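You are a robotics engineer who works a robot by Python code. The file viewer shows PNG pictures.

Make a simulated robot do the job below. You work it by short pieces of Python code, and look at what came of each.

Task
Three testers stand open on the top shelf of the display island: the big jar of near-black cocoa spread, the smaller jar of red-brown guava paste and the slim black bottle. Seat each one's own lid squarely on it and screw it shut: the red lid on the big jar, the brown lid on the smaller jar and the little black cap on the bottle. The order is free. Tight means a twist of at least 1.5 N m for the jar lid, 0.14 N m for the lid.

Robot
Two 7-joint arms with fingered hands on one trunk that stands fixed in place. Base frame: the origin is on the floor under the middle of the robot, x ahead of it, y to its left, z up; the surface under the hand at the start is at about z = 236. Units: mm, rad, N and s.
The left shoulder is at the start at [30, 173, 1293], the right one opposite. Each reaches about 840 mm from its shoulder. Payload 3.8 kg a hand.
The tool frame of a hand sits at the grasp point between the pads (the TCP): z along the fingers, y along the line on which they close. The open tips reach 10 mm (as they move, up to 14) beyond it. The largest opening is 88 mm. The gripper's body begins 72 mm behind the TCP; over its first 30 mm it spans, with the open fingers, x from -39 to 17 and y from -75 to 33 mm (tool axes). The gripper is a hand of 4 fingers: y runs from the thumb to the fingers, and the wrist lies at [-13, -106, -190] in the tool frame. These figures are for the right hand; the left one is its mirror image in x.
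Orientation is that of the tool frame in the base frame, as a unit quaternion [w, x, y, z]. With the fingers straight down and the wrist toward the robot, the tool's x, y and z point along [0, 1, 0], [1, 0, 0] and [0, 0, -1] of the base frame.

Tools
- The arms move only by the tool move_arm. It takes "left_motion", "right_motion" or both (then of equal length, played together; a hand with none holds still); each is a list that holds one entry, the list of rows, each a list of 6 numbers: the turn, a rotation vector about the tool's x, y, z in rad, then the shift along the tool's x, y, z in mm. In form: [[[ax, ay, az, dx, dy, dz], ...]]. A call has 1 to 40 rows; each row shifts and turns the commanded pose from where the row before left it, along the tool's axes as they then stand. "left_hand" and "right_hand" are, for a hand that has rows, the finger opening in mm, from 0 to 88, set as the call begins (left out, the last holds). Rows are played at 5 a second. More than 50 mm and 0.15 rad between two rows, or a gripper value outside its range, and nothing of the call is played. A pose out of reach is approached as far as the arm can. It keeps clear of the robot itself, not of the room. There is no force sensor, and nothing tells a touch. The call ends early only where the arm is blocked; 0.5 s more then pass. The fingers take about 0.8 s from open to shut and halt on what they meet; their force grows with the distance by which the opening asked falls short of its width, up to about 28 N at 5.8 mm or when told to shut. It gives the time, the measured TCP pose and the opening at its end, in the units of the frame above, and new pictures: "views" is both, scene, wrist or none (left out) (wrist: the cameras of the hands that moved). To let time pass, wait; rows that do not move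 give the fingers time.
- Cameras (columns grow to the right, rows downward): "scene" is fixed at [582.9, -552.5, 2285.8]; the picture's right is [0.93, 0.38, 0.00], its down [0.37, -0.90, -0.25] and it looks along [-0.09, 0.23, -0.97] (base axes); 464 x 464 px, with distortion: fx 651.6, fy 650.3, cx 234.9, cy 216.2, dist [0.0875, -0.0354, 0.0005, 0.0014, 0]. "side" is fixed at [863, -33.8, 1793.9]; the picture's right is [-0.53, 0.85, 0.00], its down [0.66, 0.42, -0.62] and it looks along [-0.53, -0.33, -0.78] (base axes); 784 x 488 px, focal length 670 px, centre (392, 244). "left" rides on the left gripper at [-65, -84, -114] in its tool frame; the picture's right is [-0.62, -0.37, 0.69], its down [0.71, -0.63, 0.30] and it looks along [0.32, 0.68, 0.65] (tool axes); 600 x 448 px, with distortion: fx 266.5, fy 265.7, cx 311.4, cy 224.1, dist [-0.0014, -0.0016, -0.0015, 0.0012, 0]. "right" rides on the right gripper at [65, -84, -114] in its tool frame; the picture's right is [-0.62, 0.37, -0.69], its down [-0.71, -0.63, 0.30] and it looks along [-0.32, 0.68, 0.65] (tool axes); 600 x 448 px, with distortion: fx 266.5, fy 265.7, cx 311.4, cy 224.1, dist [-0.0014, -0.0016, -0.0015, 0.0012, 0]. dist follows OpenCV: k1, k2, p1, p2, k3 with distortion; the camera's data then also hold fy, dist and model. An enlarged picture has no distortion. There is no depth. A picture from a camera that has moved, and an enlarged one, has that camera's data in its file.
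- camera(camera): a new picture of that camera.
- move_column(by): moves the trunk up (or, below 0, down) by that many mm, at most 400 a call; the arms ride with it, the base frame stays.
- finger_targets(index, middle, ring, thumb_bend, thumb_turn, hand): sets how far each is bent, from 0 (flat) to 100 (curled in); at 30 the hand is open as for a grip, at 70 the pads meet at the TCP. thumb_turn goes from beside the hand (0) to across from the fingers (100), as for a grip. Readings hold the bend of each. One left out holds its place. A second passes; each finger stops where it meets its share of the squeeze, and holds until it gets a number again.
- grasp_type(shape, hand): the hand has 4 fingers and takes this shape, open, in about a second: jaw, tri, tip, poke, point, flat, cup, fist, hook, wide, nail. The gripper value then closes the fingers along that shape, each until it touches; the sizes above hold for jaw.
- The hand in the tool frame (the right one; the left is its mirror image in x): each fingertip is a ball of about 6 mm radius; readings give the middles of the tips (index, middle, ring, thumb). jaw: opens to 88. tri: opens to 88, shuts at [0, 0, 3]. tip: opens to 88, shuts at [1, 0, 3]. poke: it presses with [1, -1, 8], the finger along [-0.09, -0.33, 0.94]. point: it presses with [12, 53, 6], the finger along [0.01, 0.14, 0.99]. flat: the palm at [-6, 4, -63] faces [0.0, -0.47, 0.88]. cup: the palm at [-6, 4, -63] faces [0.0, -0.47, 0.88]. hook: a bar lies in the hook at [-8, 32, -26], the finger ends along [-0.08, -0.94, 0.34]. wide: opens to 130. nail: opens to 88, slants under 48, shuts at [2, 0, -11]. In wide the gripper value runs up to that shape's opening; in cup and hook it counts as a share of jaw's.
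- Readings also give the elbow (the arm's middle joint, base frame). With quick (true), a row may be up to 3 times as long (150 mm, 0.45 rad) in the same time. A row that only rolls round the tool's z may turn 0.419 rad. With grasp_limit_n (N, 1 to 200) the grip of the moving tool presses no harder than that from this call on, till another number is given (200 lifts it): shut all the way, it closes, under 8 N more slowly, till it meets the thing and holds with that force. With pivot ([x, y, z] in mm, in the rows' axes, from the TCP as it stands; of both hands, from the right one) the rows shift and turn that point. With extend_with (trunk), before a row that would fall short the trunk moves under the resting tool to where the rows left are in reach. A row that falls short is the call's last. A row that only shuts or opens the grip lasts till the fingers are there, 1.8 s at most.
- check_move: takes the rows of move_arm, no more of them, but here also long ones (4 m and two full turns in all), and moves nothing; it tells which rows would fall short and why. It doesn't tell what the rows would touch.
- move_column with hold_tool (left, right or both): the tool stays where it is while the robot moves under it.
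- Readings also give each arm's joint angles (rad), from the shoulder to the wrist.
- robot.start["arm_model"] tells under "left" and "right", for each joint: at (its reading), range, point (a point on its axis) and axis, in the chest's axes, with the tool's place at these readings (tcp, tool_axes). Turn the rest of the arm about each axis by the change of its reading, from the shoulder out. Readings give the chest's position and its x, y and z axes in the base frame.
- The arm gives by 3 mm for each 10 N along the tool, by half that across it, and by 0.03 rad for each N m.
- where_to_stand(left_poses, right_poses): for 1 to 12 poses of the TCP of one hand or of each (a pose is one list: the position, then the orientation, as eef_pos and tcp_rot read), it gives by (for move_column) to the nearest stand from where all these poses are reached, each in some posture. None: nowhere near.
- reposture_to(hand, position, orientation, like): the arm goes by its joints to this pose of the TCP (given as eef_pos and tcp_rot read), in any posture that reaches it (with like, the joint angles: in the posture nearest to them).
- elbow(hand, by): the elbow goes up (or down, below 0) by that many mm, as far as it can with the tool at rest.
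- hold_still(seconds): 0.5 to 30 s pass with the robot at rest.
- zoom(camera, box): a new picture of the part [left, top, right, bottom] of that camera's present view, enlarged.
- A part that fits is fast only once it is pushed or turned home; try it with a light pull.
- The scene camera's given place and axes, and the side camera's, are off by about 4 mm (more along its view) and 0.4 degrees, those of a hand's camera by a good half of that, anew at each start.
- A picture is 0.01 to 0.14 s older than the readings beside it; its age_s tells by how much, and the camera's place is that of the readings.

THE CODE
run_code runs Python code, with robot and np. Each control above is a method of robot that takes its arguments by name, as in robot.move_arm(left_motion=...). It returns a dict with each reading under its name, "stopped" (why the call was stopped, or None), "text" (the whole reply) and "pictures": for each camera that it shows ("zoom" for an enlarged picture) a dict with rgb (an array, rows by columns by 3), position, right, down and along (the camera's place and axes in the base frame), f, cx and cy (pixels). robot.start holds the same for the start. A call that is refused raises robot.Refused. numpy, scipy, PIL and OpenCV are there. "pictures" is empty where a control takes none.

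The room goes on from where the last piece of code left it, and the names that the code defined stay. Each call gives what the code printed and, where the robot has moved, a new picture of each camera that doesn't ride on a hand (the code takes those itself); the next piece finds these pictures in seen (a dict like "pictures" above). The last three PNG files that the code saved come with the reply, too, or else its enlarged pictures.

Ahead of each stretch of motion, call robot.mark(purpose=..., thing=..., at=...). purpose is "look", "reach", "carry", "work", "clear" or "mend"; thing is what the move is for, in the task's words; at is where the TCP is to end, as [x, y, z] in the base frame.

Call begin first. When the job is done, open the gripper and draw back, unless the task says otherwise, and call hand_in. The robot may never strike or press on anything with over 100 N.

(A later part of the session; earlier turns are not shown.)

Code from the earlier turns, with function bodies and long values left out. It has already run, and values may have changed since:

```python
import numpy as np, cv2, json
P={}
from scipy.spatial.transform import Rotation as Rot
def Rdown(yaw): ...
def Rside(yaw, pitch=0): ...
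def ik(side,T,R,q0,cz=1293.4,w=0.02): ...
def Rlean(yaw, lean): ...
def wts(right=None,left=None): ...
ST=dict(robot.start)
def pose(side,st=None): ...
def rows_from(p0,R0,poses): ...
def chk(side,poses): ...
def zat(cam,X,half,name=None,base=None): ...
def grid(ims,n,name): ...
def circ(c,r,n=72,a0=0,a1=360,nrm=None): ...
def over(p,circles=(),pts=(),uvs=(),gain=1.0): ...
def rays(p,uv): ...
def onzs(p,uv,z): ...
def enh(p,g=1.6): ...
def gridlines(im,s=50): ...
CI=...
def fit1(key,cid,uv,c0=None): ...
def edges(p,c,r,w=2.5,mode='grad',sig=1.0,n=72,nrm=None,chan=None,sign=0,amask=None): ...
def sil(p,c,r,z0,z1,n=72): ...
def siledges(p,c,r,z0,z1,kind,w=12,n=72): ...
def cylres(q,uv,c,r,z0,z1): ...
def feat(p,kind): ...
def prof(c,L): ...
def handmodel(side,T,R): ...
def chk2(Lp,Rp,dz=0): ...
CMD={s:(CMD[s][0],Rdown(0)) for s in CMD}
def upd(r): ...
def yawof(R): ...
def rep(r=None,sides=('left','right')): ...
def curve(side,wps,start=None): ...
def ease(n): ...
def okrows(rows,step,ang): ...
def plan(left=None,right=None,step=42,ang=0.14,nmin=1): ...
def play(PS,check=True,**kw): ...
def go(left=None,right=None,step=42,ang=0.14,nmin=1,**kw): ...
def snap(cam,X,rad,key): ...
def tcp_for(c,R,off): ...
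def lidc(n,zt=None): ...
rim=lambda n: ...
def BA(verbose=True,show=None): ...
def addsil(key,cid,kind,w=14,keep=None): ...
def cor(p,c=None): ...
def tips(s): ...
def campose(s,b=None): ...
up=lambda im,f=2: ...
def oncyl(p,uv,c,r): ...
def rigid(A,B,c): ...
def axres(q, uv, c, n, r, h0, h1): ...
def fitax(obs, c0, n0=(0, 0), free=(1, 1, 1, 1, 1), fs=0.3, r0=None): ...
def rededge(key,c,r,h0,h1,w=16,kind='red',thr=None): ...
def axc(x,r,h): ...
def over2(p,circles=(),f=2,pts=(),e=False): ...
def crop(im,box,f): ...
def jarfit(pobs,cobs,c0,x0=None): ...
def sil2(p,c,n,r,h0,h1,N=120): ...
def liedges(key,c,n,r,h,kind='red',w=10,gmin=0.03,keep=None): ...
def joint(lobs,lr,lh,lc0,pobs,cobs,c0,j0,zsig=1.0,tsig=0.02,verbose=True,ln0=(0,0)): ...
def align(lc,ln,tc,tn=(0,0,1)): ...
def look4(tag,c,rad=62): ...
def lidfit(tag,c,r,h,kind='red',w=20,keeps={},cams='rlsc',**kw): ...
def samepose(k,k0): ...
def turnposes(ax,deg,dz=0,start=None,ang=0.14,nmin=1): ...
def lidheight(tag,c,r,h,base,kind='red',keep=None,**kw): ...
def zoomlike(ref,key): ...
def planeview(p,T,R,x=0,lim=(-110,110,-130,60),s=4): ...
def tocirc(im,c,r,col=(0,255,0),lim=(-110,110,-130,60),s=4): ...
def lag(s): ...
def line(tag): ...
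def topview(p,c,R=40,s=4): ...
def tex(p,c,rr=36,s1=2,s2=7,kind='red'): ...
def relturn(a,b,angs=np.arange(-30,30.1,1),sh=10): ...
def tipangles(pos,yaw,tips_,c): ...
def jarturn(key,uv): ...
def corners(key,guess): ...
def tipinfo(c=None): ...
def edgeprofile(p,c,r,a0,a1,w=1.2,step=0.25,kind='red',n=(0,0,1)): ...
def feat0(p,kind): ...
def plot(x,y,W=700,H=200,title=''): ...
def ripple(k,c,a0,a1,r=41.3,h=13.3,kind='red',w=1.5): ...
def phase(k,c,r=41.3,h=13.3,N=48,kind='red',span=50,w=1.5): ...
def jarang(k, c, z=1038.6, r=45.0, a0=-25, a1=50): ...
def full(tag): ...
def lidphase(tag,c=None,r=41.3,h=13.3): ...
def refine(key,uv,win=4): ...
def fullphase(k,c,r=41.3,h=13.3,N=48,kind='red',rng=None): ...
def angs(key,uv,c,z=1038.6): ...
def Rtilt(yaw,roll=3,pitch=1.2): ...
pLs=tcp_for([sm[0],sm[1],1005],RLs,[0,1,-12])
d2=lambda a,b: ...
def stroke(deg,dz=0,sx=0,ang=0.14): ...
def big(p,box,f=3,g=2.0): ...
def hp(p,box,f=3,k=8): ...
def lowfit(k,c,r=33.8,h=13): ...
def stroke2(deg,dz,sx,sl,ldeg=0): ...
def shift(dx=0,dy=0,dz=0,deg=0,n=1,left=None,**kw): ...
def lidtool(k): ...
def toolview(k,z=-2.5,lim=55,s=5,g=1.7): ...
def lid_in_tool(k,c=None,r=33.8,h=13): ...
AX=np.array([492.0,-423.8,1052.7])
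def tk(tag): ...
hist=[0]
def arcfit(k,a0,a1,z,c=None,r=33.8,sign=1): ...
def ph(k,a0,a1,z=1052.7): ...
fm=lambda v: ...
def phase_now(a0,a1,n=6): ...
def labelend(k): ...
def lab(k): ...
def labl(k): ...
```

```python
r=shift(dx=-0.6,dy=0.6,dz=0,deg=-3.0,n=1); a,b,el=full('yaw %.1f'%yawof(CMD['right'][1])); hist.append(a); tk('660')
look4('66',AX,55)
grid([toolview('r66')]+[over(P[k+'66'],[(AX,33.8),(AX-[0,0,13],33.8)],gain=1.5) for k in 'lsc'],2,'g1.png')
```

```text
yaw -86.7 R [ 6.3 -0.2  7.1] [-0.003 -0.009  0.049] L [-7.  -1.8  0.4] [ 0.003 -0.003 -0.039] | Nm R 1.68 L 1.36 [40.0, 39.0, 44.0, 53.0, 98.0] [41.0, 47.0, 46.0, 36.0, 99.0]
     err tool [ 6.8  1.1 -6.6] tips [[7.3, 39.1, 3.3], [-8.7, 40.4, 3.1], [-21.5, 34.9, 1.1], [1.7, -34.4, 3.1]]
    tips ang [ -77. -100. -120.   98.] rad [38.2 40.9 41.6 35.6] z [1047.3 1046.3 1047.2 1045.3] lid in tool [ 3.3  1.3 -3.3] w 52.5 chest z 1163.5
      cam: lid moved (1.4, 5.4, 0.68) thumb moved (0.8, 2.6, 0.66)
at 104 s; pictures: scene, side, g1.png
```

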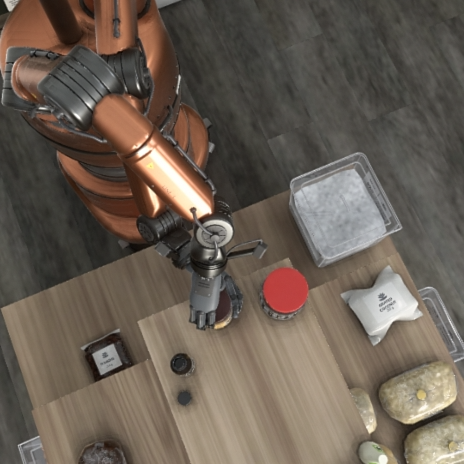

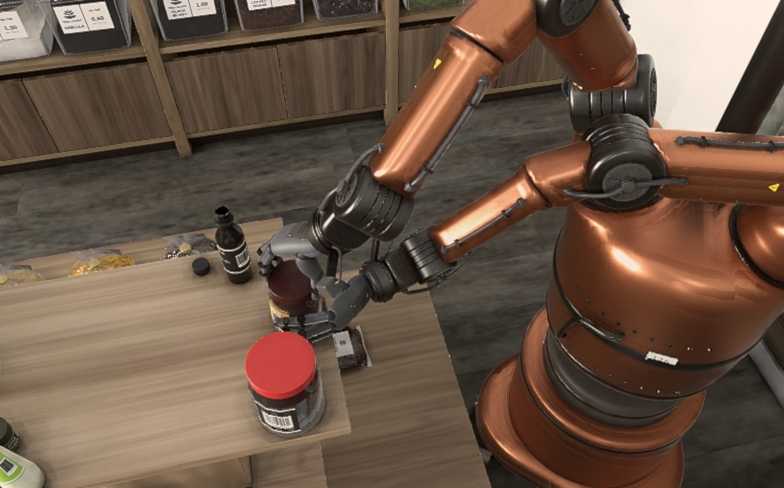

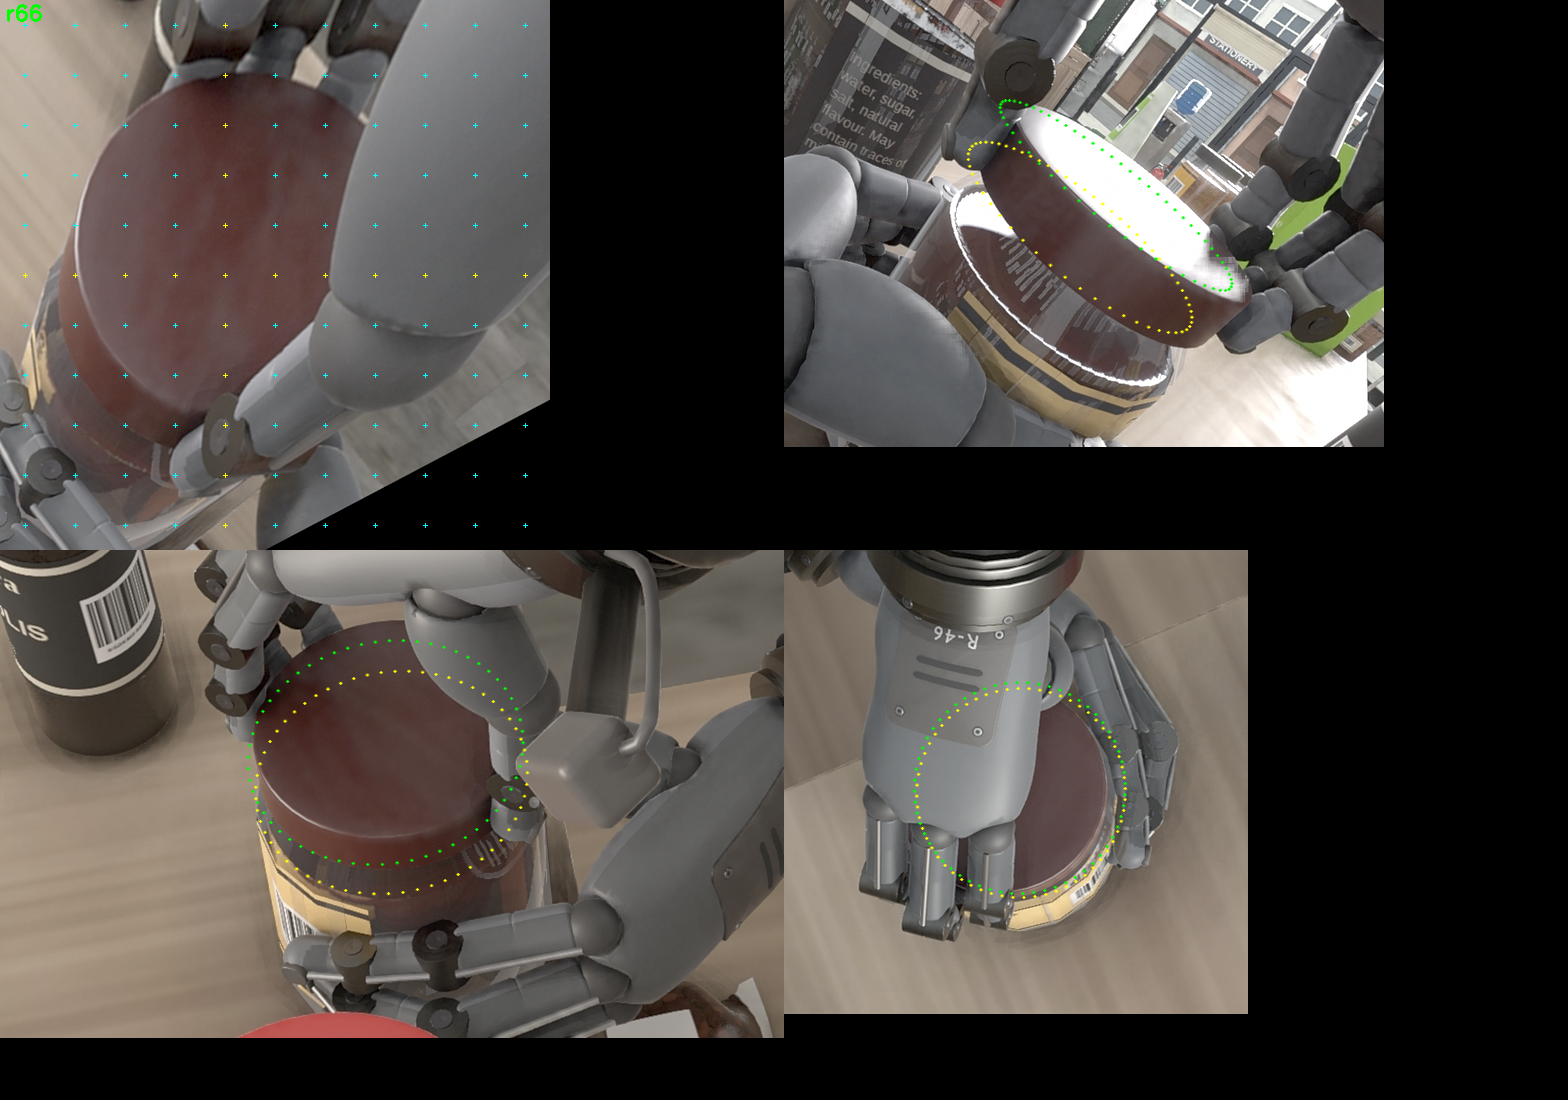

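```python
robot.mark(purpose='clear',thing='brown lid: ease off and let go',at=[float(v) for v in CMD['right'][0]+[10,0,4]])
r=shift(dx=10.5,dy=0,dz=3.5,deg=4.0,n=3,left=pLs-CMD['left'][0]+[0.5,0,0]); full('eased')
look4('67',AX,55)
grid([toolview('r67')]+[over(P[k+'67'],[(AX,33.8),(AX-[0,0,13],33.8)],gain=1.5) for k in 'lsc'],2,'g1.png')
```

```text
eased R [ 0.9 -0.1  3.7] [ 0.001 -0.003  0.03 ] L [-0.9 -0.1 -0.3] [ 0.002  0.007 -0.024] | Nm R 1.03 L 0.88 [41.0, 40.0, 45.0, 53.0, 98.0] [40.0, 46.0, 45.0, 35.0, 99.0]
     err tool [ 1.1  0.3 -3.6] tips [[4.2, 37.7, 1.9], [-9.1, 39.0, 2.8], [-21.5, 34.1, -0.6], [2.2, -34.9, 3.3]]
    tips ang [ -71.  -91. -112.   92.] rad [36.9 38.3 38.1 36.5] z [1048.4 1046.5 1048.9 1045.4] lid in tool [-1.8  1.5 -3.6] w 53.0 chest z 1163.0
at 105 s; pictures: scene, side, g1.png
```

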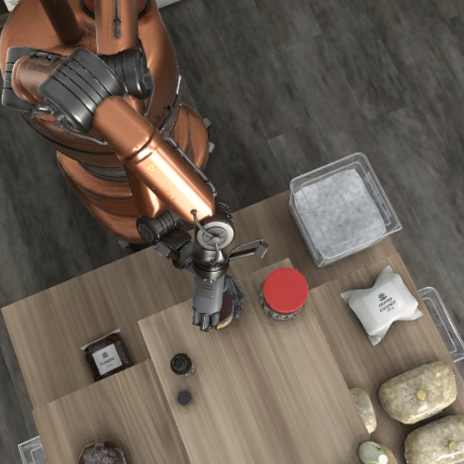

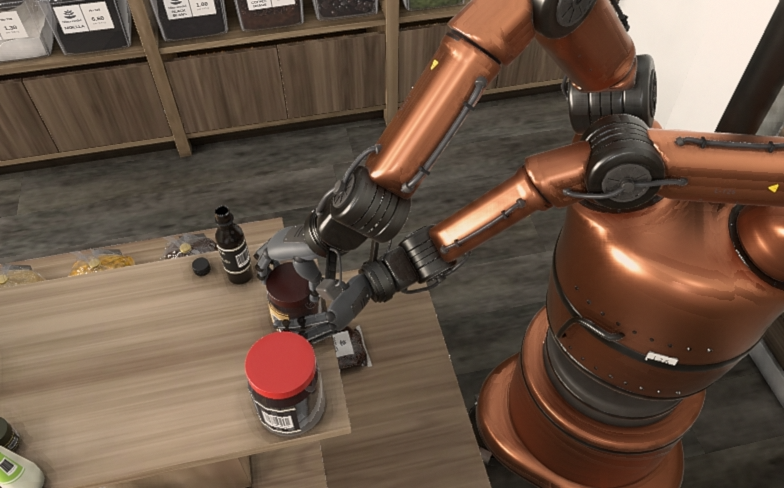

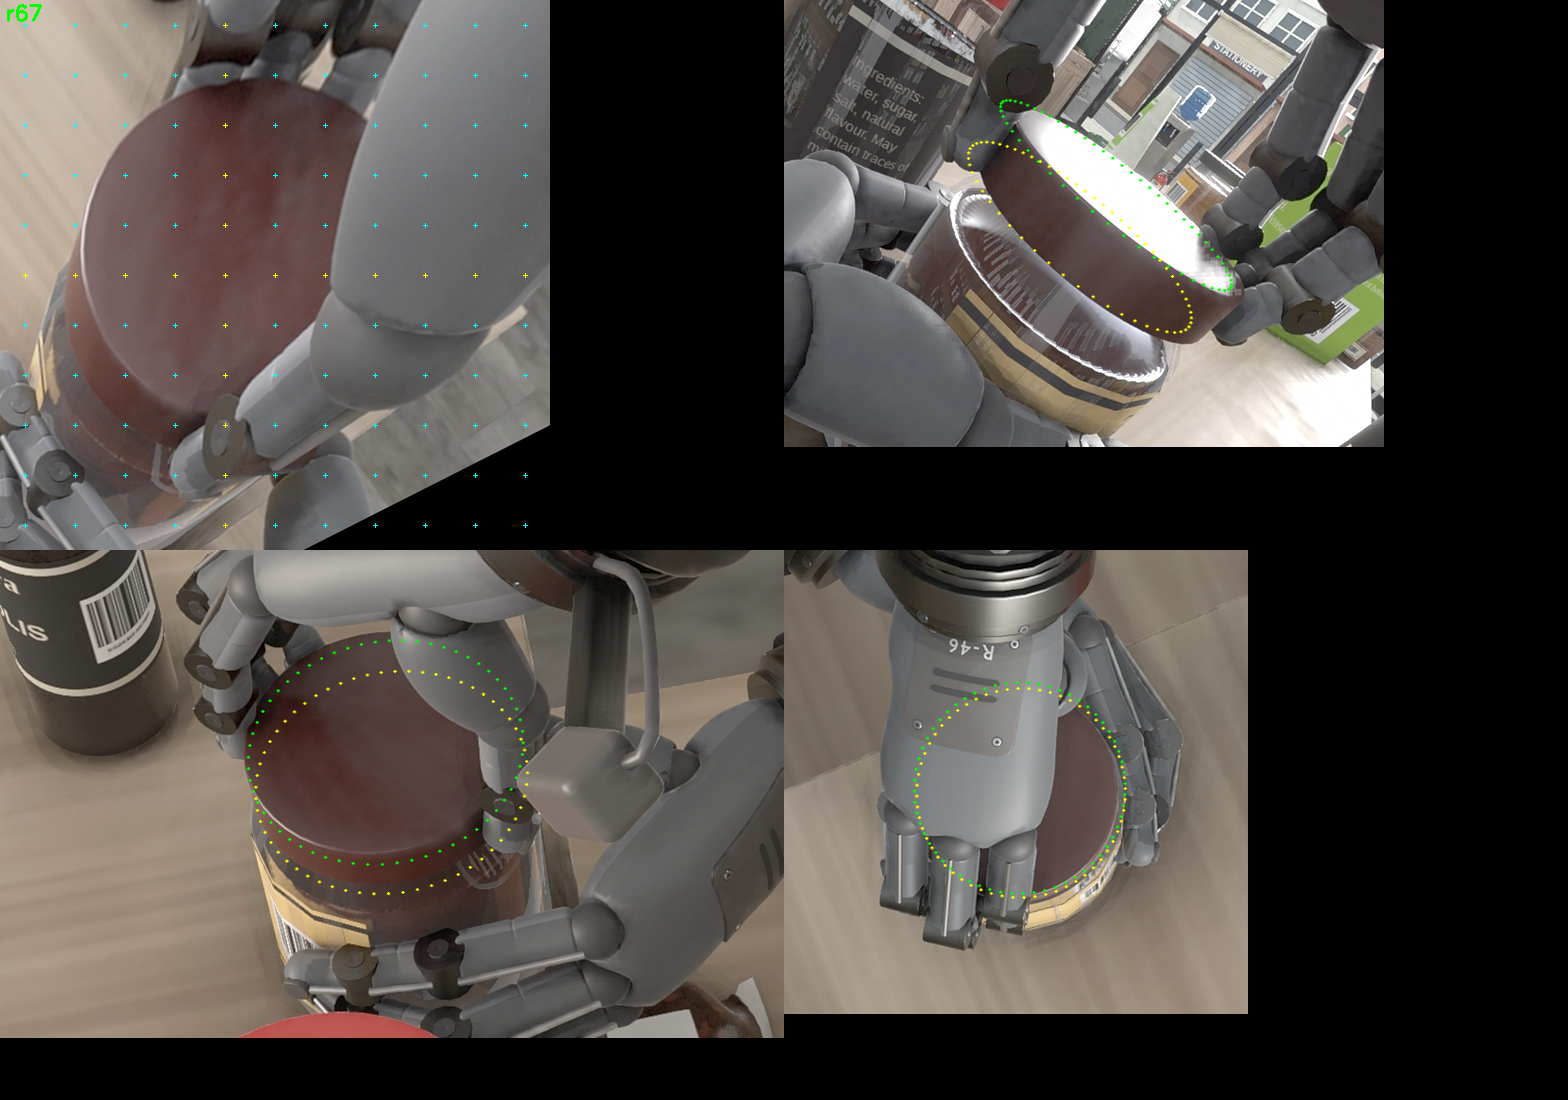

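```python
SM=np.array([490.5,-426.0,1052.7]); bo=np.array(CI['bot'][:3]); cp=np.array(CI['cap'][:3])
def handsph(side,op):
    h=op/2+6; S=[]
    for x in (5,-9,-23):
        S+=[(x,h,2,8),(x,h+4,-15,9),(x,h*0.6+24,-35,10),(x,h*0.3+25,-55,10),(x,28,-72,12)]
    S+=[(0,-h,2,8),(0,-h-1,-18,9),(0,-h*0.6-22,-40,11),(-2,-h*0.3-30,-62,14),(-5,-45,-85,18),(-11,0,-85,30),(-11,-40,-105,30),(-13,-65,-135,36),(-13,-106,-190,48),(70,-92,-122,24),(35,-88,-135,12)]
    S=np.array(S,float)
    if side=='left': S[:,0]*=-1
    return S
OBS={'big':(603,-353,46,1078),'small':(SM[0],SM[1],37,1053),'bot':(bo[0],bo[1],21,1070),'neck':(bo[0],bo[1],14,1110)}
def clear(side,poses,op,obs=None):
    obs=obs or OBS;S=handsph(side,op);out=[]
    for p,R in poses:
        W=p+S[:,:3]@R.T;d={}
        for n,(x,y,r_,zt) in obs.items():
            dr=np.clip(np.hypot(W[:,0]-x,W[:,1]-y)-r_,0,None);dz=np.clip(W[:,2]-zt,0,None);d[n]=int((np.hypot(dr,dz)-S[:,3]).min())
        out.append(d)
    return out
Rc=Rtilt(8,3,0.8); pc=tcp_for([cp[0],cp[1],971.5],Rc,[-2.0,0,0]); pc[2]=971.5
p0,R0=CMD['right']; q0,Q0=CMD['left']
RLw=Rside(-68,4); HB=np.array([412.,-503.]); pLh=tcp_for([HB[0],HB[1],1020],RLw,[0,0,-4]); pLw=pLh-RLw[:,2]*58+[-8,-3,0]
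WR_=[(p0+[0,0,35],R0),(np.array([520,-455,1112]),Rtilt(-62)),(np.array([545,-535,1112]),Rtilt(-22)),(np.array([522,-598,1075]),Rtilt(4)),(pc+[1,-1,45],Rc),(pc,Rc)]
WL_=[(q0-Q0[:,2]*45,Q0),(np.array([450,-362,1012]),Rside(-63,4)),(np.array([405,-372,1018]),Rside(-65,4)),(np.array([383,-415,1022]),Rside(-67,4)),(pLw,RLw)]
PS=plan(left=WL_,right=WR_,step=42,ang=0.14)
PS={s:[CMD[s],CMD[s]]+PS[s] for s in PS}
for (p,R),d,(q,Q),e in zip(PS['right'],clear('right',PS['right'],84),PS['left'],clear('left',PS['left'],90)):
    SL=handsph('left',90);SR=handsph('right',84);A_=p+SR[:,:3]@R.T;B_=q+SL[:,:3]@Q.T
    hh=(np.linalg.norm(A_[:,None]-B_[None],axis=2)-SR[:,3:]-SL[:,3]).min()
    print(p.round(0),round(yawof(R)),d,'|',q.round(0),e,'hands',int(hh))
print(robot.check_move(**{s+'_motion':[rows_from(*CMD[s],PS[s])] for s in PS})['text'])
q=lambda R:[float(v) for v in np.roll(Rot.from_matrix(R).as_quat(),1)]
print(robot.where_to_stand(left_poses=[list(map(float,pLh))+q(RLw)],right_poses=[list(map(float,pc))+q(Rc)]+[[474.,-549.,1106.]+q(Rtilt(y)) for y in (40,0,-60,-120)]+[[412.,-503.,1110.]+q(Rtilt(y)) for y in (20,-60,-120)])['text'])
```

```text
[ 493. -422. 1046.] -83 {'big': 63, 'small': 0, 'bot': 41, 'neck': 47} | [ 499. -434. 1004.] {'big': 20, 'small': 2, 'bot': 61, 'neck': 68} hands 12
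[ 493. -422. 1046.] -83 {'big': 63, 'small': 0, 'bot': 41, 'neck': 47} | [ 499. -434. 1004.] {'big': 20, 'small': 2, 'bot': 61, 'neck': 68} hands 12
[ 493. -422. 1058.] -83 {'big': 63, 'small': 0, 'bot': 42, 'neck': 47} | [ 497. -431. 1004.] {'big': 19, 'small': 2, 'bot': 65, 'neck': 72} hands 25
[ 493. -422. 1078.] -83 {'big': 63, 'small': 17, 'bot': 47, 'neck': 47} | [ 494. -423. 1005.] {'big': 19, 'small': 1, 'bot': 73, 'neck': 80} hands 46
[ 497. -426. 1093.] -80 {'big': 64, 'small': 30, 'bot': 47, 'neck': 45} | [ 489. -413. 1006.] {'big': 20, 'small': 2, 'bot': 85, 'neck': 92} hands 65
[ 506. -436. 1105.] -74 {'big': 66, 'small': 40, 'bot': 46, 'neck': 38} | [ 483. -403. 1007.] {'big': 24, 'small': 6, 'bot': 96, 'neck': 103} hands 81
[ 516. -449. 1111.] -66 {'big': 69, 'small': 46, 'bot': 48, 'neck': 39} | [ 477. -393. 1007.] {'big': 28, 'small': 13, 'bot': 107, 'neck': 114} hands 88
[ 522. -460. 1112.] -59 {'big': 76, 'small': 48, 'bot': 50, 'neck': 42} | [ 470. -381. 1009.] {'big': 33, 'small': 22, 'bot': 120, 'neck': 127} hands 97
[ 528. -471. 1112.] -52 {'big': 83, 'small': 48, 'bot': 55, 'neck': 47} | [ 462. -370. 1010.] {'big': 40, 'small': 33, 'bot': 134, 'neck': 141} hands 110
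[ 533. -482. 1112.] -46 {'big': 91, 'small': 48, 'bot': 60, 'neck': 55} | [ 454. -363. 1011.] {'big': 48, 'small': 39, 'bot': 144, 'neck': 151} hands 124
[ 537. -494. 1112.] -41 {'big': 100, 'small': 48, 'bot': 67, 'neck': 63} | [ 445. -362. 1013.] {'big': 58, 'small': 39, 'bot': 148, 'neck': 155} hands 136
[ 541. -506. 1112.] -35 {'big': 111, 'small': 50, 'bot': 58, 'neck': 53} | [ 432. -364. 1014.] {'big': 70, 'small': 38, 'bot': 153, 'neck': 160} hands 148
[ 544. -519. 1112.] -29 {'big': 124, 'small': 57, 'bot': 47, 'neck': 38} | [ 419. -367. 1016.] {'big': 82, 'small': 37, 'bot': 157, 'neck': 164} hands 160
[ 545. -532. 1112.] -23 {'big': 138, 'small': 67, 'bot': 37, 'neck': 22} | [ 408. -370. 1017.] {'big': 93, 'small': 37, 'bot': 161, 'neck': 168} hands 173
[ 544. -547. 1110.] -17 {'big': 152, 'small': 80, 'bot': 30, 'neck': 6} | [ 401. -375. 1019.] {'big': 101, 'small': 36, 'bot': 162, 'neck': 169} hands 185
[ 540. -564. 1104.] -10 {'big': 163, 'small': 96, 'bot': 23, 'neck': -2} | [ 393. -385. 1020.] {'big': 108, 'small': 33, 'bot': 156, 'neck': 163} hands 195
[ 534. -581. 1095.] -4 {'big': 174, 'small': 113, 'bot': 16, 'neck': 9} | [ 387. -396. 1021.] {'big': 116, 'small': 28, 'bot': 146, 'neck': 153} hands 200
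[ 526. -594. 1083.] 2 {'big': 182, 'small': 127, 'bot': 19, 'neck': 24} | [ 384. -409. 1022.] {'big': 120, 'small': 23, 'bot': 134, 'neck': 141} hands 197
[ 517. -600. 1066.] 5 {'big': 185, 'small': 135, 'bot': 26, 'neck': 33} | [ 383. -420. 1022.] {'big': 122, 'small': 18, 'bot': 123, 'neck': 130} hands 180
[ 503. -603. 1035.] 7 {'big': 189, 'small': 131, 'bot': 34, 'neck': 32} | [ 383. -432. 1023.] {'big': 125, 'small': 15, 'bot': 111, 'neck': 118} hands 148
[ 498. -604. 1003.] 8 {'big': 190, 'small': 118, 'bot': 26, 'neck': 31} | [ 383. -444. 1023.] {'big': 128, 'small': 14, 'bot': 100, 'neck': 107} hands 117
[ 498. -604.  982.] 8 {'big': 190, 'small': 108, 'bot': 23, 'neck': 30} | [ 384. -452. 1024.] {'big': 130, 'small': 14, 'bot': 92, 'neck': 99} hands 97
[ 498. -603.  972.] 8 {'big': 189, 'small': 104, 'bot': 22, 'neck': 29} | [ 384. -456. 1024.] {'big': 131, 'small': 14, 'bot': 88, 'neck': 95} hands 88
every row is in reach
left fingertips at the last pose, as now bent (base frame): [[421.0, -445.0, 1029.0], [414.0, -445.0, 1015.0], [415.0, -440.0, 1002.0], [346.0, -473.0, 1024.0]]
right fingertips at the last pose, as now bent (base frame): [[536.0, -594.0, 971.0], [539.0, -606.0, 970.0], [536.0, -620.0, 972.0], [464.0, -606.0, 970.0]]
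by: None
at 105 s; pictures: scene, side
```

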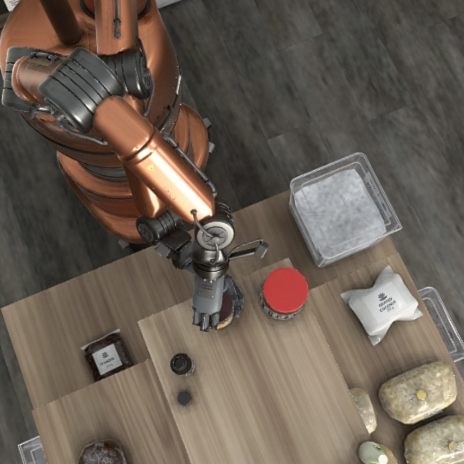

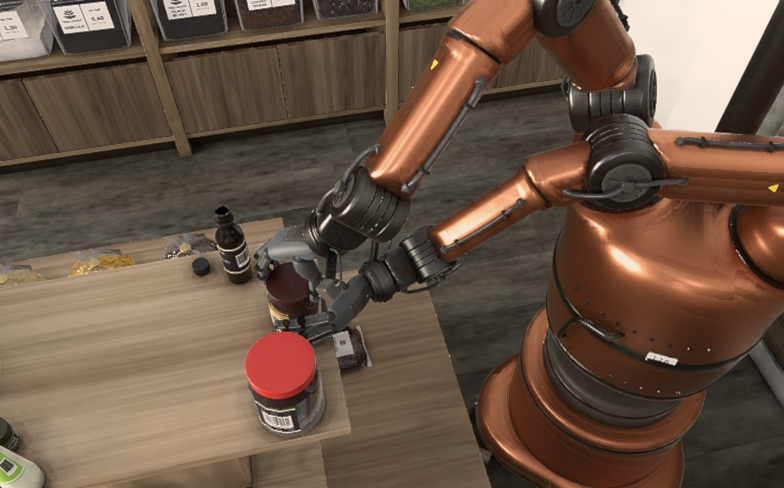

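```python
qq=lambda R:[float(v) for v in np.roll(Rot.from_matrix(R).as_quat(),1)]
def ws(side,p,R): return robot.where_to_stand(**{side+'_poses':[list(map(float,p))+qq(R)]})['text'][:40]
for nm,p in (('bot',[474,-549,1106]),('hand-over',[412,-503,1110])):
    print(nm,[(y,ws('right',p,Rtilt(y))) for y in (120,90,60,40,0,-60,-90,-105,-120,-135)])
for H in ([412,-503],[405,-495],[400,-485]):
    print(H,[(y,ws('left',tcp_for(H+[1020],Rside(y,4),[0,0,-4]),Rside(y,4))) for y in (-60,-68,-75,-85)])
```

```text
bot [(120, 'by: None'), (90, 'by: None'), (60, 'by: None'), (40, 'by: None'), (0, 'by: 100.0'), (-60, 'by: 0.0'), (-90, 'by: 100.0'), (-105, 'by: 100.0'), (-120, 'by: 100.0'), (-135, 'by: 100.0')]
hand-over [(120, 'by: None'), (90, 'by: None'), (60, 'by: 100.0'), (40, 'by: 100.0'), (0, 'by: 0.0'), (-60, 'by: 0.0'), (-90, 'by: 0.0'), (-105, 'by: 0.0'), (-120, 'by: 0.0'), (-135, 'by: 100.0')]
[412, -503] [(-60, 'by: None'), (-68, 'by: -100.0'), (-75, 'by: -100.0'), (-85, 'by: -100.0')]
[405, -495] [(-60, 'by: None'), (-68, 'by: -100.0'), (-75, 'by: -100.0'), (-85, 'by: -100.0')]
[400, -485] [(-60, 'by: -100.0'), (-68, 'by: -100.0'), (-75, 'by: -100.0'), (-85, 'by: -100.0')]
at 105 s; pictures: scene, side
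```

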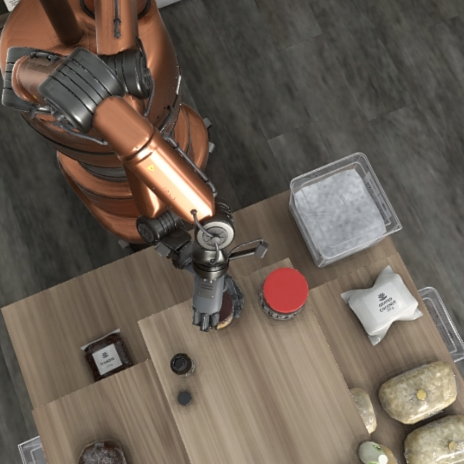

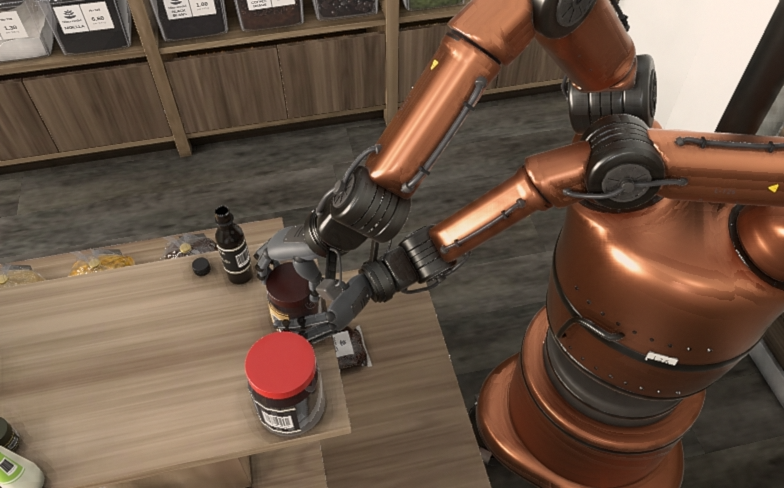

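```python
def chk(left=None,right=None):
    m={}
    n=max(len(left or []),len(right or []))
    for s,w in (('left',left),('right',right)):
        if w: w=w+[w[-1]]*(n-len(w)); m[s+'_motion']=[rows_from(*CMD[s],[(np.array(p,float),R) for p,R in w])]
    return robot.check_move(**m)['text']
B=[474,-549,1104]
pre=[([500,-440,1130],Rtilt(-70)),([505,-600,1130],Rtilt(0)),(pc,Rc),(pc+[0,0,150],Rc)]
print(chk(right=pre+[(B,Rtilt(y)) for y in (20,30,40,50,60)])); print()
print(chk(right=pre+[(B,Rtilt(y)) for y in (20,-20,-60,-90,-105,-120,-135)])); print()
lw=[(q0-Q0[:,2]*70,Q0),([400,-372,1018],Rside(-65,4)),(pLw,RLw)]
for H,y in (([412,-503],-68),([412,-503],-75),([405,-495],-68),([420,-512],-72)):
    print(H,y,chk(left=lw+[(tcp_for(H+[1020],Rside(y,4),[0,0,-4]),Rside(y,4))])[:300]);print()
```

```text
right hand would fall short: row 9 (row 9: the arm is stretched; short by 2.0 mm and 0.192 rad; no clear posture reaches the last pose from here; it does with the tool turned by [-0.262, -0.454, -0.017] rad about the base axes; with extend_with the robot looks for a place from which the rows are in reach)
right fingertips at the last pose, as now bent (base frame): [[490.0, -514.0, 1104.0], [502.0, -520.0, 1103.0], [511.0, -531.0, 1105.0], [456.0, -578.0, 1102.0]]

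every row is in reach
right fingertips at the last pose, as now bent (base frame): [[451.0, -579.0, 1104.0], [441.0, -571.0, 1103.0], [435.0, -558.0, 1105.0], [501.0, -526.0, 1102.0]]

[412, -503] -68 every row is in reach
left fingertips at the last pose, as now bent (base frame): [[451.0, -496.0, 1025.0], [444.0, -495.0, 1011.0], [444.0, -491.0, 997.0], [376.0, -524.0, 1020.0]]

[412, -503] -75 every row is in reach
left fingertips at the last pose, as now bent (base frame): [[451.0, -501.0, 1025.0], [445.0, -499.0, 1011.0], [446.0, -495.0, 997.0], [373.0, -519.0, 1020.0]]

[405, -495] -68 every row is in reach
left fingertips at the last pose, as now bent (base frame): [[444.0, -488.0, 1025.0], [437.0, -488.0, 1011.0], [437.0, -483.0, 997.0], [369.0, -516.0, 1020.0]]

[420, -512] -72 every row is in reach
left fingertips at the last pose, as now bent (base frame): [[459.0, -508.0, 1025.0], [452.0, -507.0, 1011.0], [453.0, -502.0, 997.0], [382.0, -530.0, 1020.0]]
at 105 s; pictures: scene, side
```

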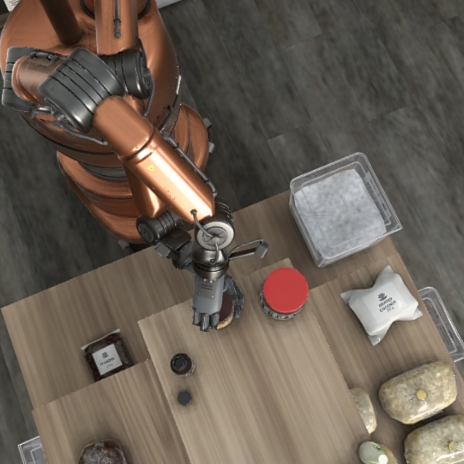

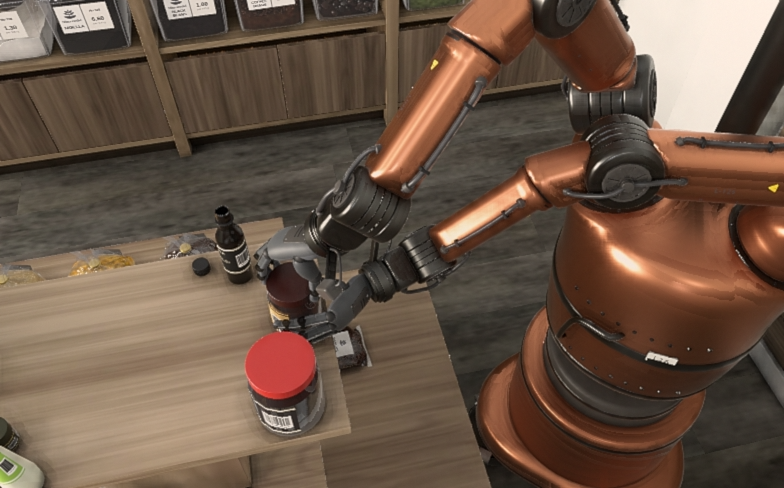

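```python
RLw=Rside(-70,4); HB=np.array([414.,-506.]); pLh=tcp_for([HB[0],HB[1],1020],RLw,[0,0,-4]); pLw=pLh-RLw[:,2]*58+[-12,-3,0]
WR_=[(p0+[0,0,38],R0),(np.array([508,-455,1125]),Rtilt(-66)),(np.array([526,-540,1140]),Rtilt(-28)),(np.array([515,-603,1108]),Rtilt(3)),(pc+[1,-2,55],Rc),(pc,Rc)]
WL_=[(q0-Q0[:,2]*45,Q0),(np.array([450,-362,1012]),Rside(-63,4)),(np.array([405,-372,1018]),Rside(-66,4)),(np.array([383,-415,1022]),Rside(-69,4)),(pLw,RLw)]
PS=plan(left=WL_,right=WR_,step=44,ang=0.145)
PS={s:[CMD[s],CMD[s]]+PS[s] for s in PS}
for (p,R),d,(q_,Q),e in zip(PS['right'],clear('right',PS['right'],84),PS['left'],clear('left',PS['left'],94)):
    print(p.round(0),round(yawof(R)),d,'|',q_.round(0),e)
print(robot.check_move(**{s+'_motion':[rows_from(*CMD[s],PS[s])] for s in PS})['text'])
```

```text
[ 493. -422. 1046.] -83 {'big': 63, 'small': 0, 'bot': 41, 'neck': 47} | [ 499. -434. 1004.] {'big': 18, 'small': 4, 'bot': 61, 'neck': 68}
[ 493. -422. 1046.] -83 {'big': 63, 'small': 0, 'bot': 41, 'neck': 47} | [ 499. -434. 1004.] {'big': 18, 'small': 4, 'bot': 61, 'neck': 68}
[ 493. -422. 1059.] -83 {'big': 63, 'small': 0, 'bot': 42, 'neck': 47} | [ 497. -430. 1004.] {'big': 17, 'small': 4, 'bot': 65, 'neck': 72}
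[ 493. -422. 1081.] -83 {'big': 63, 'small': 19, 'bot': 47, 'neck': 48} | [ 494. -423. 1005.] {'big': 17, 'small': 3, 'bot': 73, 'neck': 80}
[ 497. -429. 1103.] -79 {'big': 68, 'small': 39, 'bot': 49, 'neck': 42} | [ 488. -411. 1006.] {'big': 18, 'small': 4, 'bot': 86, 'neck': 93}
[ 504. -445. 1120.] -71 {'big': 78, 'small': 55, 'bot': 50, 'neck': 34} | [ 482. -401. 1007.] {'big': 23, 'small': 9, 'bot': 98, 'neck': 105}
[ 510. -461. 1127.] -63 {'big': 89, 'small': 62, 'bot': 54, 'neck': 31} | [ 475. -390. 1008.] {'big': 27, 'small': 17, 'bot': 110, 'neck': 117}
[ 514. -475. 1131.] -56 {'big': 100, 'small': 67, 'bot': 58, 'neck': 34} | [ 467. -377. 1009.] {'big': 33, 'small': 27, 'bot': 125, 'neck': 132}
[ 518. -490. 1135.] -49 {'big': 112, 'small': 70, 'bot': 65, 'neck': 42} | [ 459. -367. 1011.] {'big': 42, 'small': 38, 'bot': 138, 'neck': 145}
[ 522. -505. 1137.] -43 {'big': 125, 'small': 74, 'bot': 72, 'neck': 51} | [ 450. -362. 1012.] {'big': 51, 'small': 41, 'bot': 146, 'neck': 153}
[ 525. -520. 1139.] -37 {'big': 139, 'small': 80, 'bot': 67, 'neck': 43} | [ 438. -363. 1014.] {'big': 62, 'small': 39, 'bot': 151, 'neck': 158}
[ 526. -535. 1140.] -30 {'big': 154, 'small': 88, 'bot': 61, 'neck': 28} | [ 425. -365. 1015.] {'big': 75, 'small': 38, 'bot': 156, 'neck': 163}
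[ 526. -550. 1139.] -23 {'big': 170, 'small': 99, 'bot': 58, 'neck': 18} | [ 412. -369. 1017.] {'big': 88, 'small': 37, 'bot': 161, 'neck': 168}
[ 524. -567. 1135.] -16 {'big': 179, 'small': 113, 'bot': 54, 'neck': 14} | [ 403. -374. 1018.] {'big': 96, 'small': 36, 'bot': 164, 'neck': 171}
[ 522. -584. 1129.] -9 {'big': 187, 'small': 127, 'bot': 48, 'neck': 12} | [ 395. -382. 1020.] {'big': 104, 'small': 32, 'bot': 158, 'neck': 165}
[ 519. -597. 1120.] -2 {'big': 193, 'small': 139, 'bot': 44, 'neck': 25} | [ 388. -395. 1021.] {'big': 112, 'small': 26, 'bot': 146, 'neck': 153}
[ 515. -603. 1108.] 3 {'big': 193, 'small': 144, 'bot': 42, 'neck': 35} | [ 384. -408. 1022.] {'big': 117, 'small': 21, 'bot': 133, 'neck': 140}
[ 508. -604. 1082.] 6 {'big': 191, 'small': 137, 'bot': 34, 'neck': 40} | [ 383. -420. 1022.] {'big': 120, 'small': 16, 'bot': 121, 'neck': 128}
[ 500. -605. 1042.] 8 {'big': 191, 'small': 131, 'bot': 37, 'neck': 34} | [ 383. -433. 1023.] {'big': 122, 'small': 12, 'bot': 109, 'neck': 116}
[ 498. -605. 1006.] 8 {'big': 191, 'small': 121, 'bot': 28, 'neck': 31} | [ 383. -445. 1023.] {'big': 126, 'small': 11, 'bot': 97, 'neck': 104}
[ 498. -604.  983.] 8 {'big': 190, 'small': 109, 'bot': 23, 'neck': 30} | [ 383. -454. 1024.] {'big': 128, 'small': 12, 'bot': 88, 'neck': 95}
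[ 498. -603.  972.] 8 {'big': 189, 'small': 104, 'bot': 22, 'neck': 29} | [ 384. -458. 1024.] {'big': 130, 'small': 12, 'bot': 84, 'neck': 91}
every row is in reach
left fingertips at the last pose, as now bent (base frame): [[421.0, -449.0, 1029.0], [414.0, -448.0, 1015.0], [415.0, -444.0, 1001.0], [345.0, -474.0, 1024.0]]
right fingertips at the last pose, as now bent (base frame): [[536.0, -594.0, 971.0], [539.0, -606.0, 970.0], [536.0, -620.0, 972.0], [464.0, -606.0, 970.0]]
at 105 s; pictures: scene, side
```

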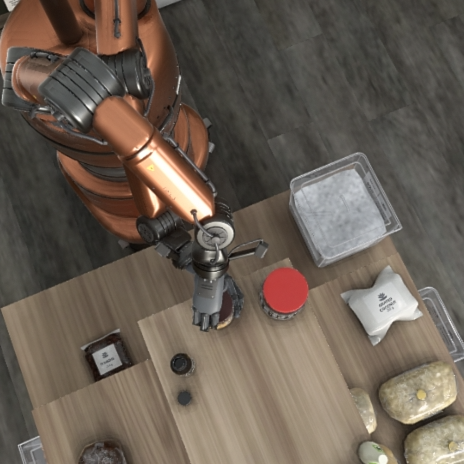

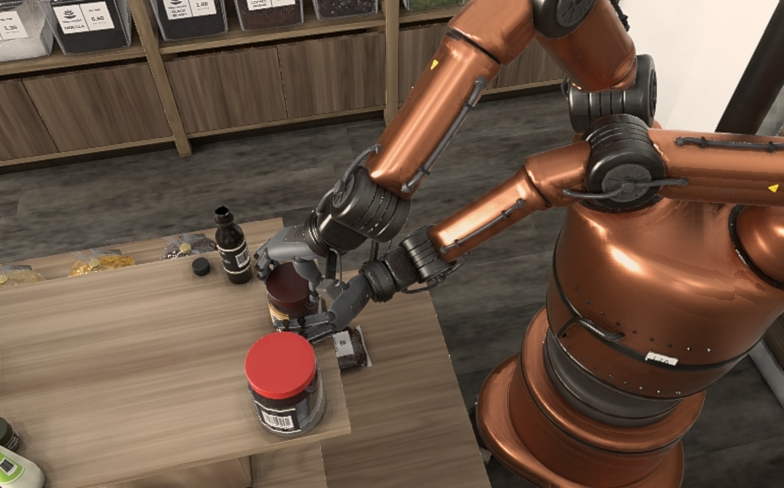

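```python
P1={s:PS[s][:8] for s in PS}; P2={s:PS[s][8:] for s in PS}
robot.mark(purpose='clear',thing='smaller jar with its brown lid',at=[float(v) for v in P1['right'][-1][0]])
r=play(P1,right_hand=84,left_hand=100); rep(r)
ok=(r['stopped'] is None) and ST['right_grip_width']>74 and ST['left_grip_width']>90
if ok:
    robot.mark(purpose='reach',thing='little black cap',at=[float(v) for v in pc])
    r=play(P2,right_hand=46,left_hand=70); rep(r); tipinfo(cp)
    snap('right',cp-[0,0,5],45,'r70');snap('left',cp+[0,0,30],90,'l70');snap('side',cp+[0,20,20],70,'s70');snap('side',SM-[0,0,30],70,'s70j')
    grid([over(P['r70'],lidc('cap'),gain=1.6),over(P['l70'],lidc('cap'),gain=1.4),over(P['s70'],lidc('cap'),gain=1.5),over(P['s70j'],[(SM,33.8),(SM-[0,0,13],33.8)],gain=1.5)],2,'g1.png')
```

```text
t 108.4 stopped: None
left [ 467.2 -376.  1009.5] err [-0.3  1.5  0.4] rot err(base) [ 0.0016 -0.0014 -0.0011] w 100.5 bend [27.0, 26.0, 25.0, 5.0, 98.0]
   tips [[-5.5, 55.4, -0.8], [9.1, 54.9, -0.5], [22.6, 56.0, -2.7], [0.1, -56.3, -2.2]] q [-1.182, 1.538, -0.323, 1.384, 0.778, -0.99, 1.285] elbow [161.4, -113.2, 1243.1]
right [ 515.2 -475.4 1132.6] err [ 1.1 -0.3  1.4] rot err(base) [0.0005 0.0003 0.0045] w 87.1 bend [32.0, 31.0, 32.0, 34.0, 97.0]
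   tips [[4.6, 48.1, 2.7], [-9.1, 47.4, 3.9], [-23.1, 48.2, -0.2], [0.2, -48.9, 2.4]] q [0.045, 0.37, -0.426, 1.569, -0.803, 0.59, 1.049] elbow [177.7, -291.5, 1427.7]
chest [-0.2, -0.7, 1163.0]
t 111.7 stopped: None
left [ 384.2 -456.5 1023.2] err [ 0.6  1.9 -0.6] rot err(base) [-0.0007 -0.0003  0.001 ] w 68.5 bend [39.0, 38.0, 38.0, 39.0, 99.0]
   tips [[-4.1, 40.3, 3.5], [8.8, 41.1, 2.6], [23.4, 40.7, -0.2], [0.1, -42.1, 2.0]] q [-1.309, 1.571, -0.251, 1.267, 0.838, -0.942, 1.178] elbow [123.9, -130.1, 1239.6]
right [ 498.8 -603.7  972. ] err [ 1.1 -0.7  0.5] rot err(base) [ 0.0008 -0.0039  0.0022] w 45.3 bend [49.0, 49.0, 49.0, 50.0, 100.0]
   tips [[4.6, 28.8, 2.8], [-8.7, 28.9, 3.7], [-22.7, 29.2, 0.6], [-0.3, -29.3, 3.2]] q [1.073, 0.92, 0.468, 0.876, 0.019, 0.834, -1.136] elbow [176.6, -450.9, 1244.3]
chest [1.1, -0.7, 1165.3]
    tips ang [  19.   -6.  -27. -174.] rad [30.4 30.8 37.  28.3] z [970.  968.4 970.7 968.3] lid in tool [-1.1 -0.9 -1.8] w 45.3 chest z 1165.3
at 112 s; pictures: scene, side, g1.png
```

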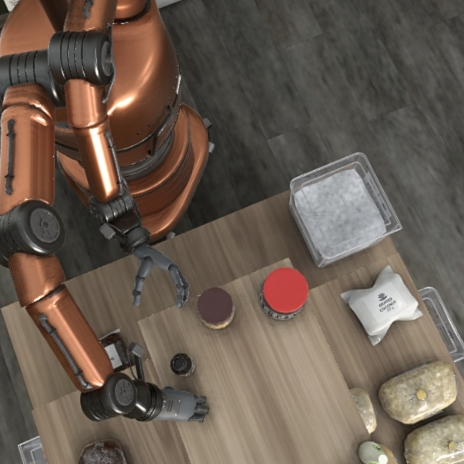

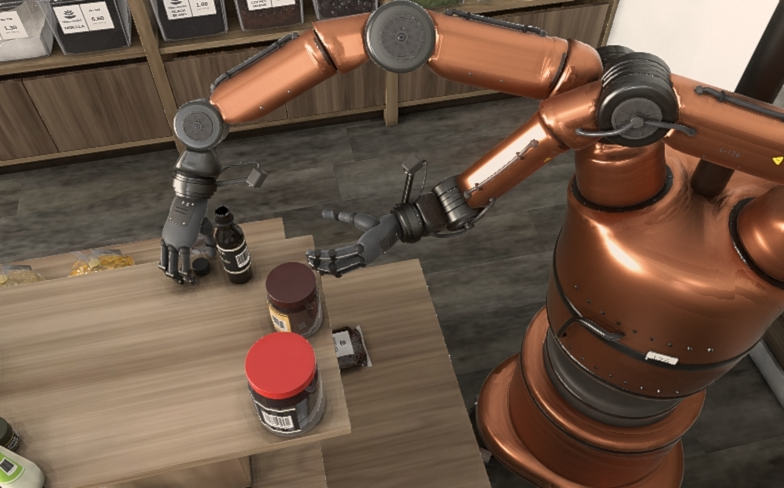

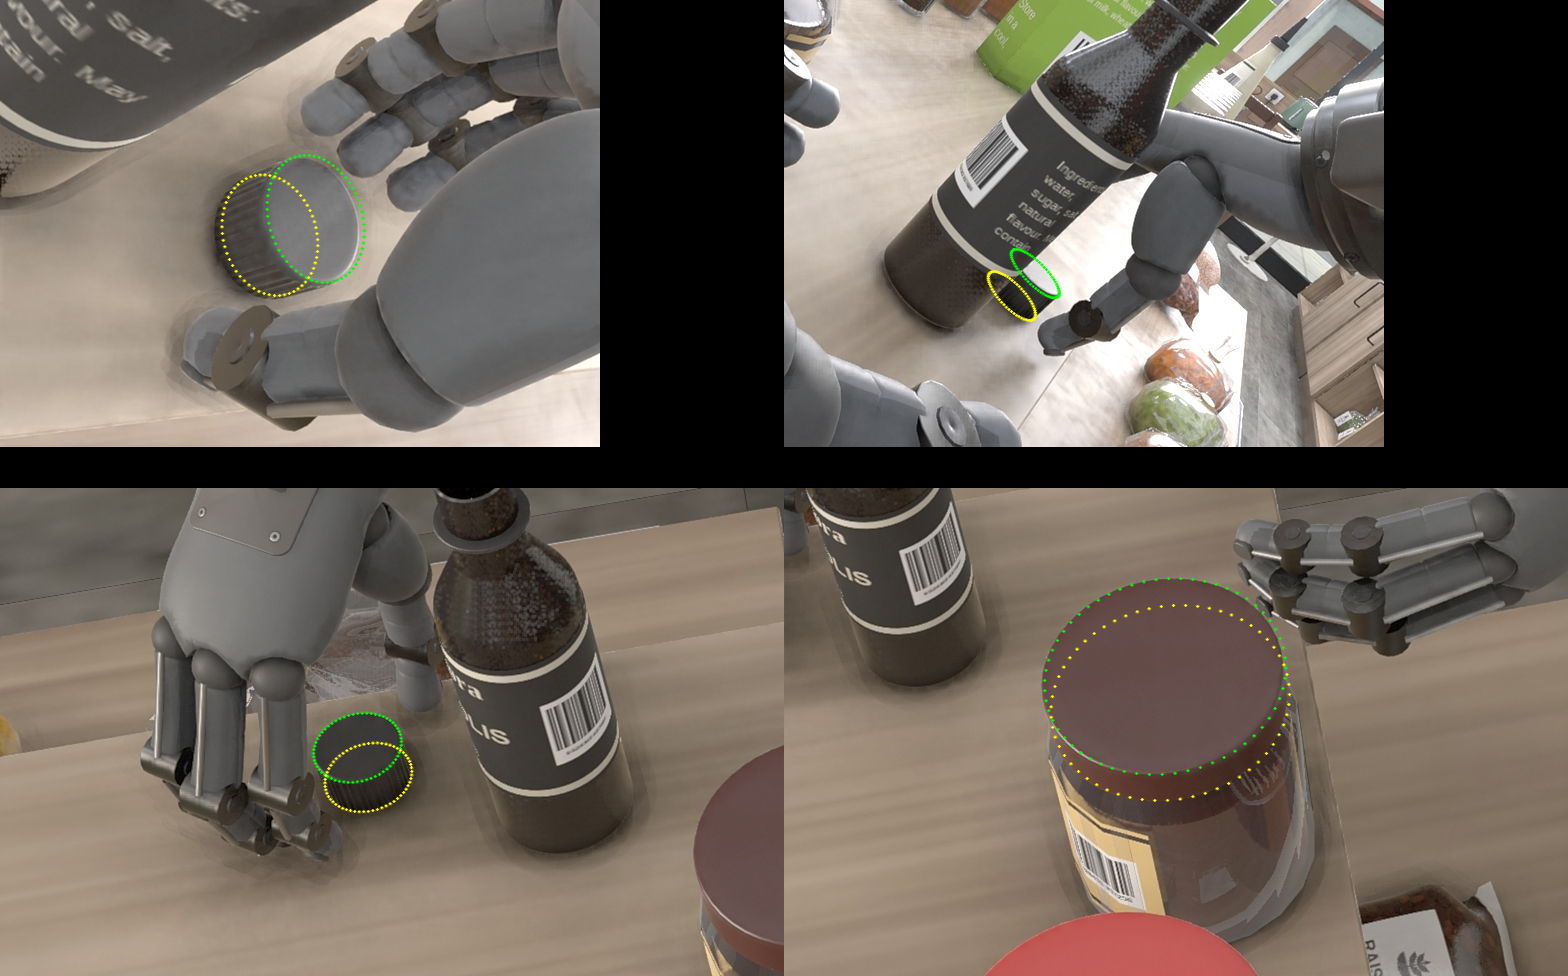

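```python
p,R=CMD['right']; pn=p+R[:,0]*[1,1,0]*1.5+R[:,1]*[1,1,0]*(-0.7)+[0,0,-1.0]
robot.mark(purpose='reach',thing='little black cap: close the fingers',at=[float(v) for v in pn])
r=play({'right':[(pn,R)]*5},right_hand=0); rep(r); tipinfo(cp)
snap('right',cp-[0,0,5],45,'r71');snap('left',cp-[0,0,5],45,'l71');snap('side',cp-[0,0,5],45,'s71')
grid([over(P['r71'],lidc('cap'),gain=1.6),over(P['l71'],lidc('cap'),gain=1.4),over(P['s71'],lidc('cap'),gain=1.5)],2,'g1.png')
```

```text
t 113.1 stopped: None
left [ 384.2 -456.5 1023.4] err [ 0.6  1.9 -0.4] rot err(base) [-0.0007 -0.0003  0.001 ] w 68.5 bend [39.0, 38.0, 38.0, 39.0, 99.0]
   tips [[-4.1, 40.3, 3.5], [8.8, 41.1, 2.6], [23.4, 40.7, -0.2], [0.1, -42.1, 2.0]] q [-1.309, 1.571, -0.251, 1.267, 0.838, -0.942, 1.178] elbow [123.9, -130.1, 1239.6]
right [ 498.8 -603.3  972.2] err [ 2.  -1.7  1.7] rot err(base) [ 0.0008 -0.0039  0.0022] w 17.9 bend [63.0, 62.0, 67.0, 61.0, 100.0]
   tips [[5.8, 13.4, 2.7], [-8.9, 15.4, 3.7], [-23.7, 10.4, -0.1], [0.5, -16.6, 2.5]] q [1.075, 0.916, 0.468, 0.887, 0.021, 0.829, -1.136] elbow [178.1, -449.3, 1244.8]
chest [1.0, -0.8, 1165.3]
    tips ang [  36.  -15.  -55. -180.] rad [16.3 18.  24.9 15.7] z [970.  968.3 971.2 969.4] lid in tool [-1.5 -1.  -1.6] w 17.9 chest z 1165.3
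at 113 s; pictures: scene, side, g1.png
```

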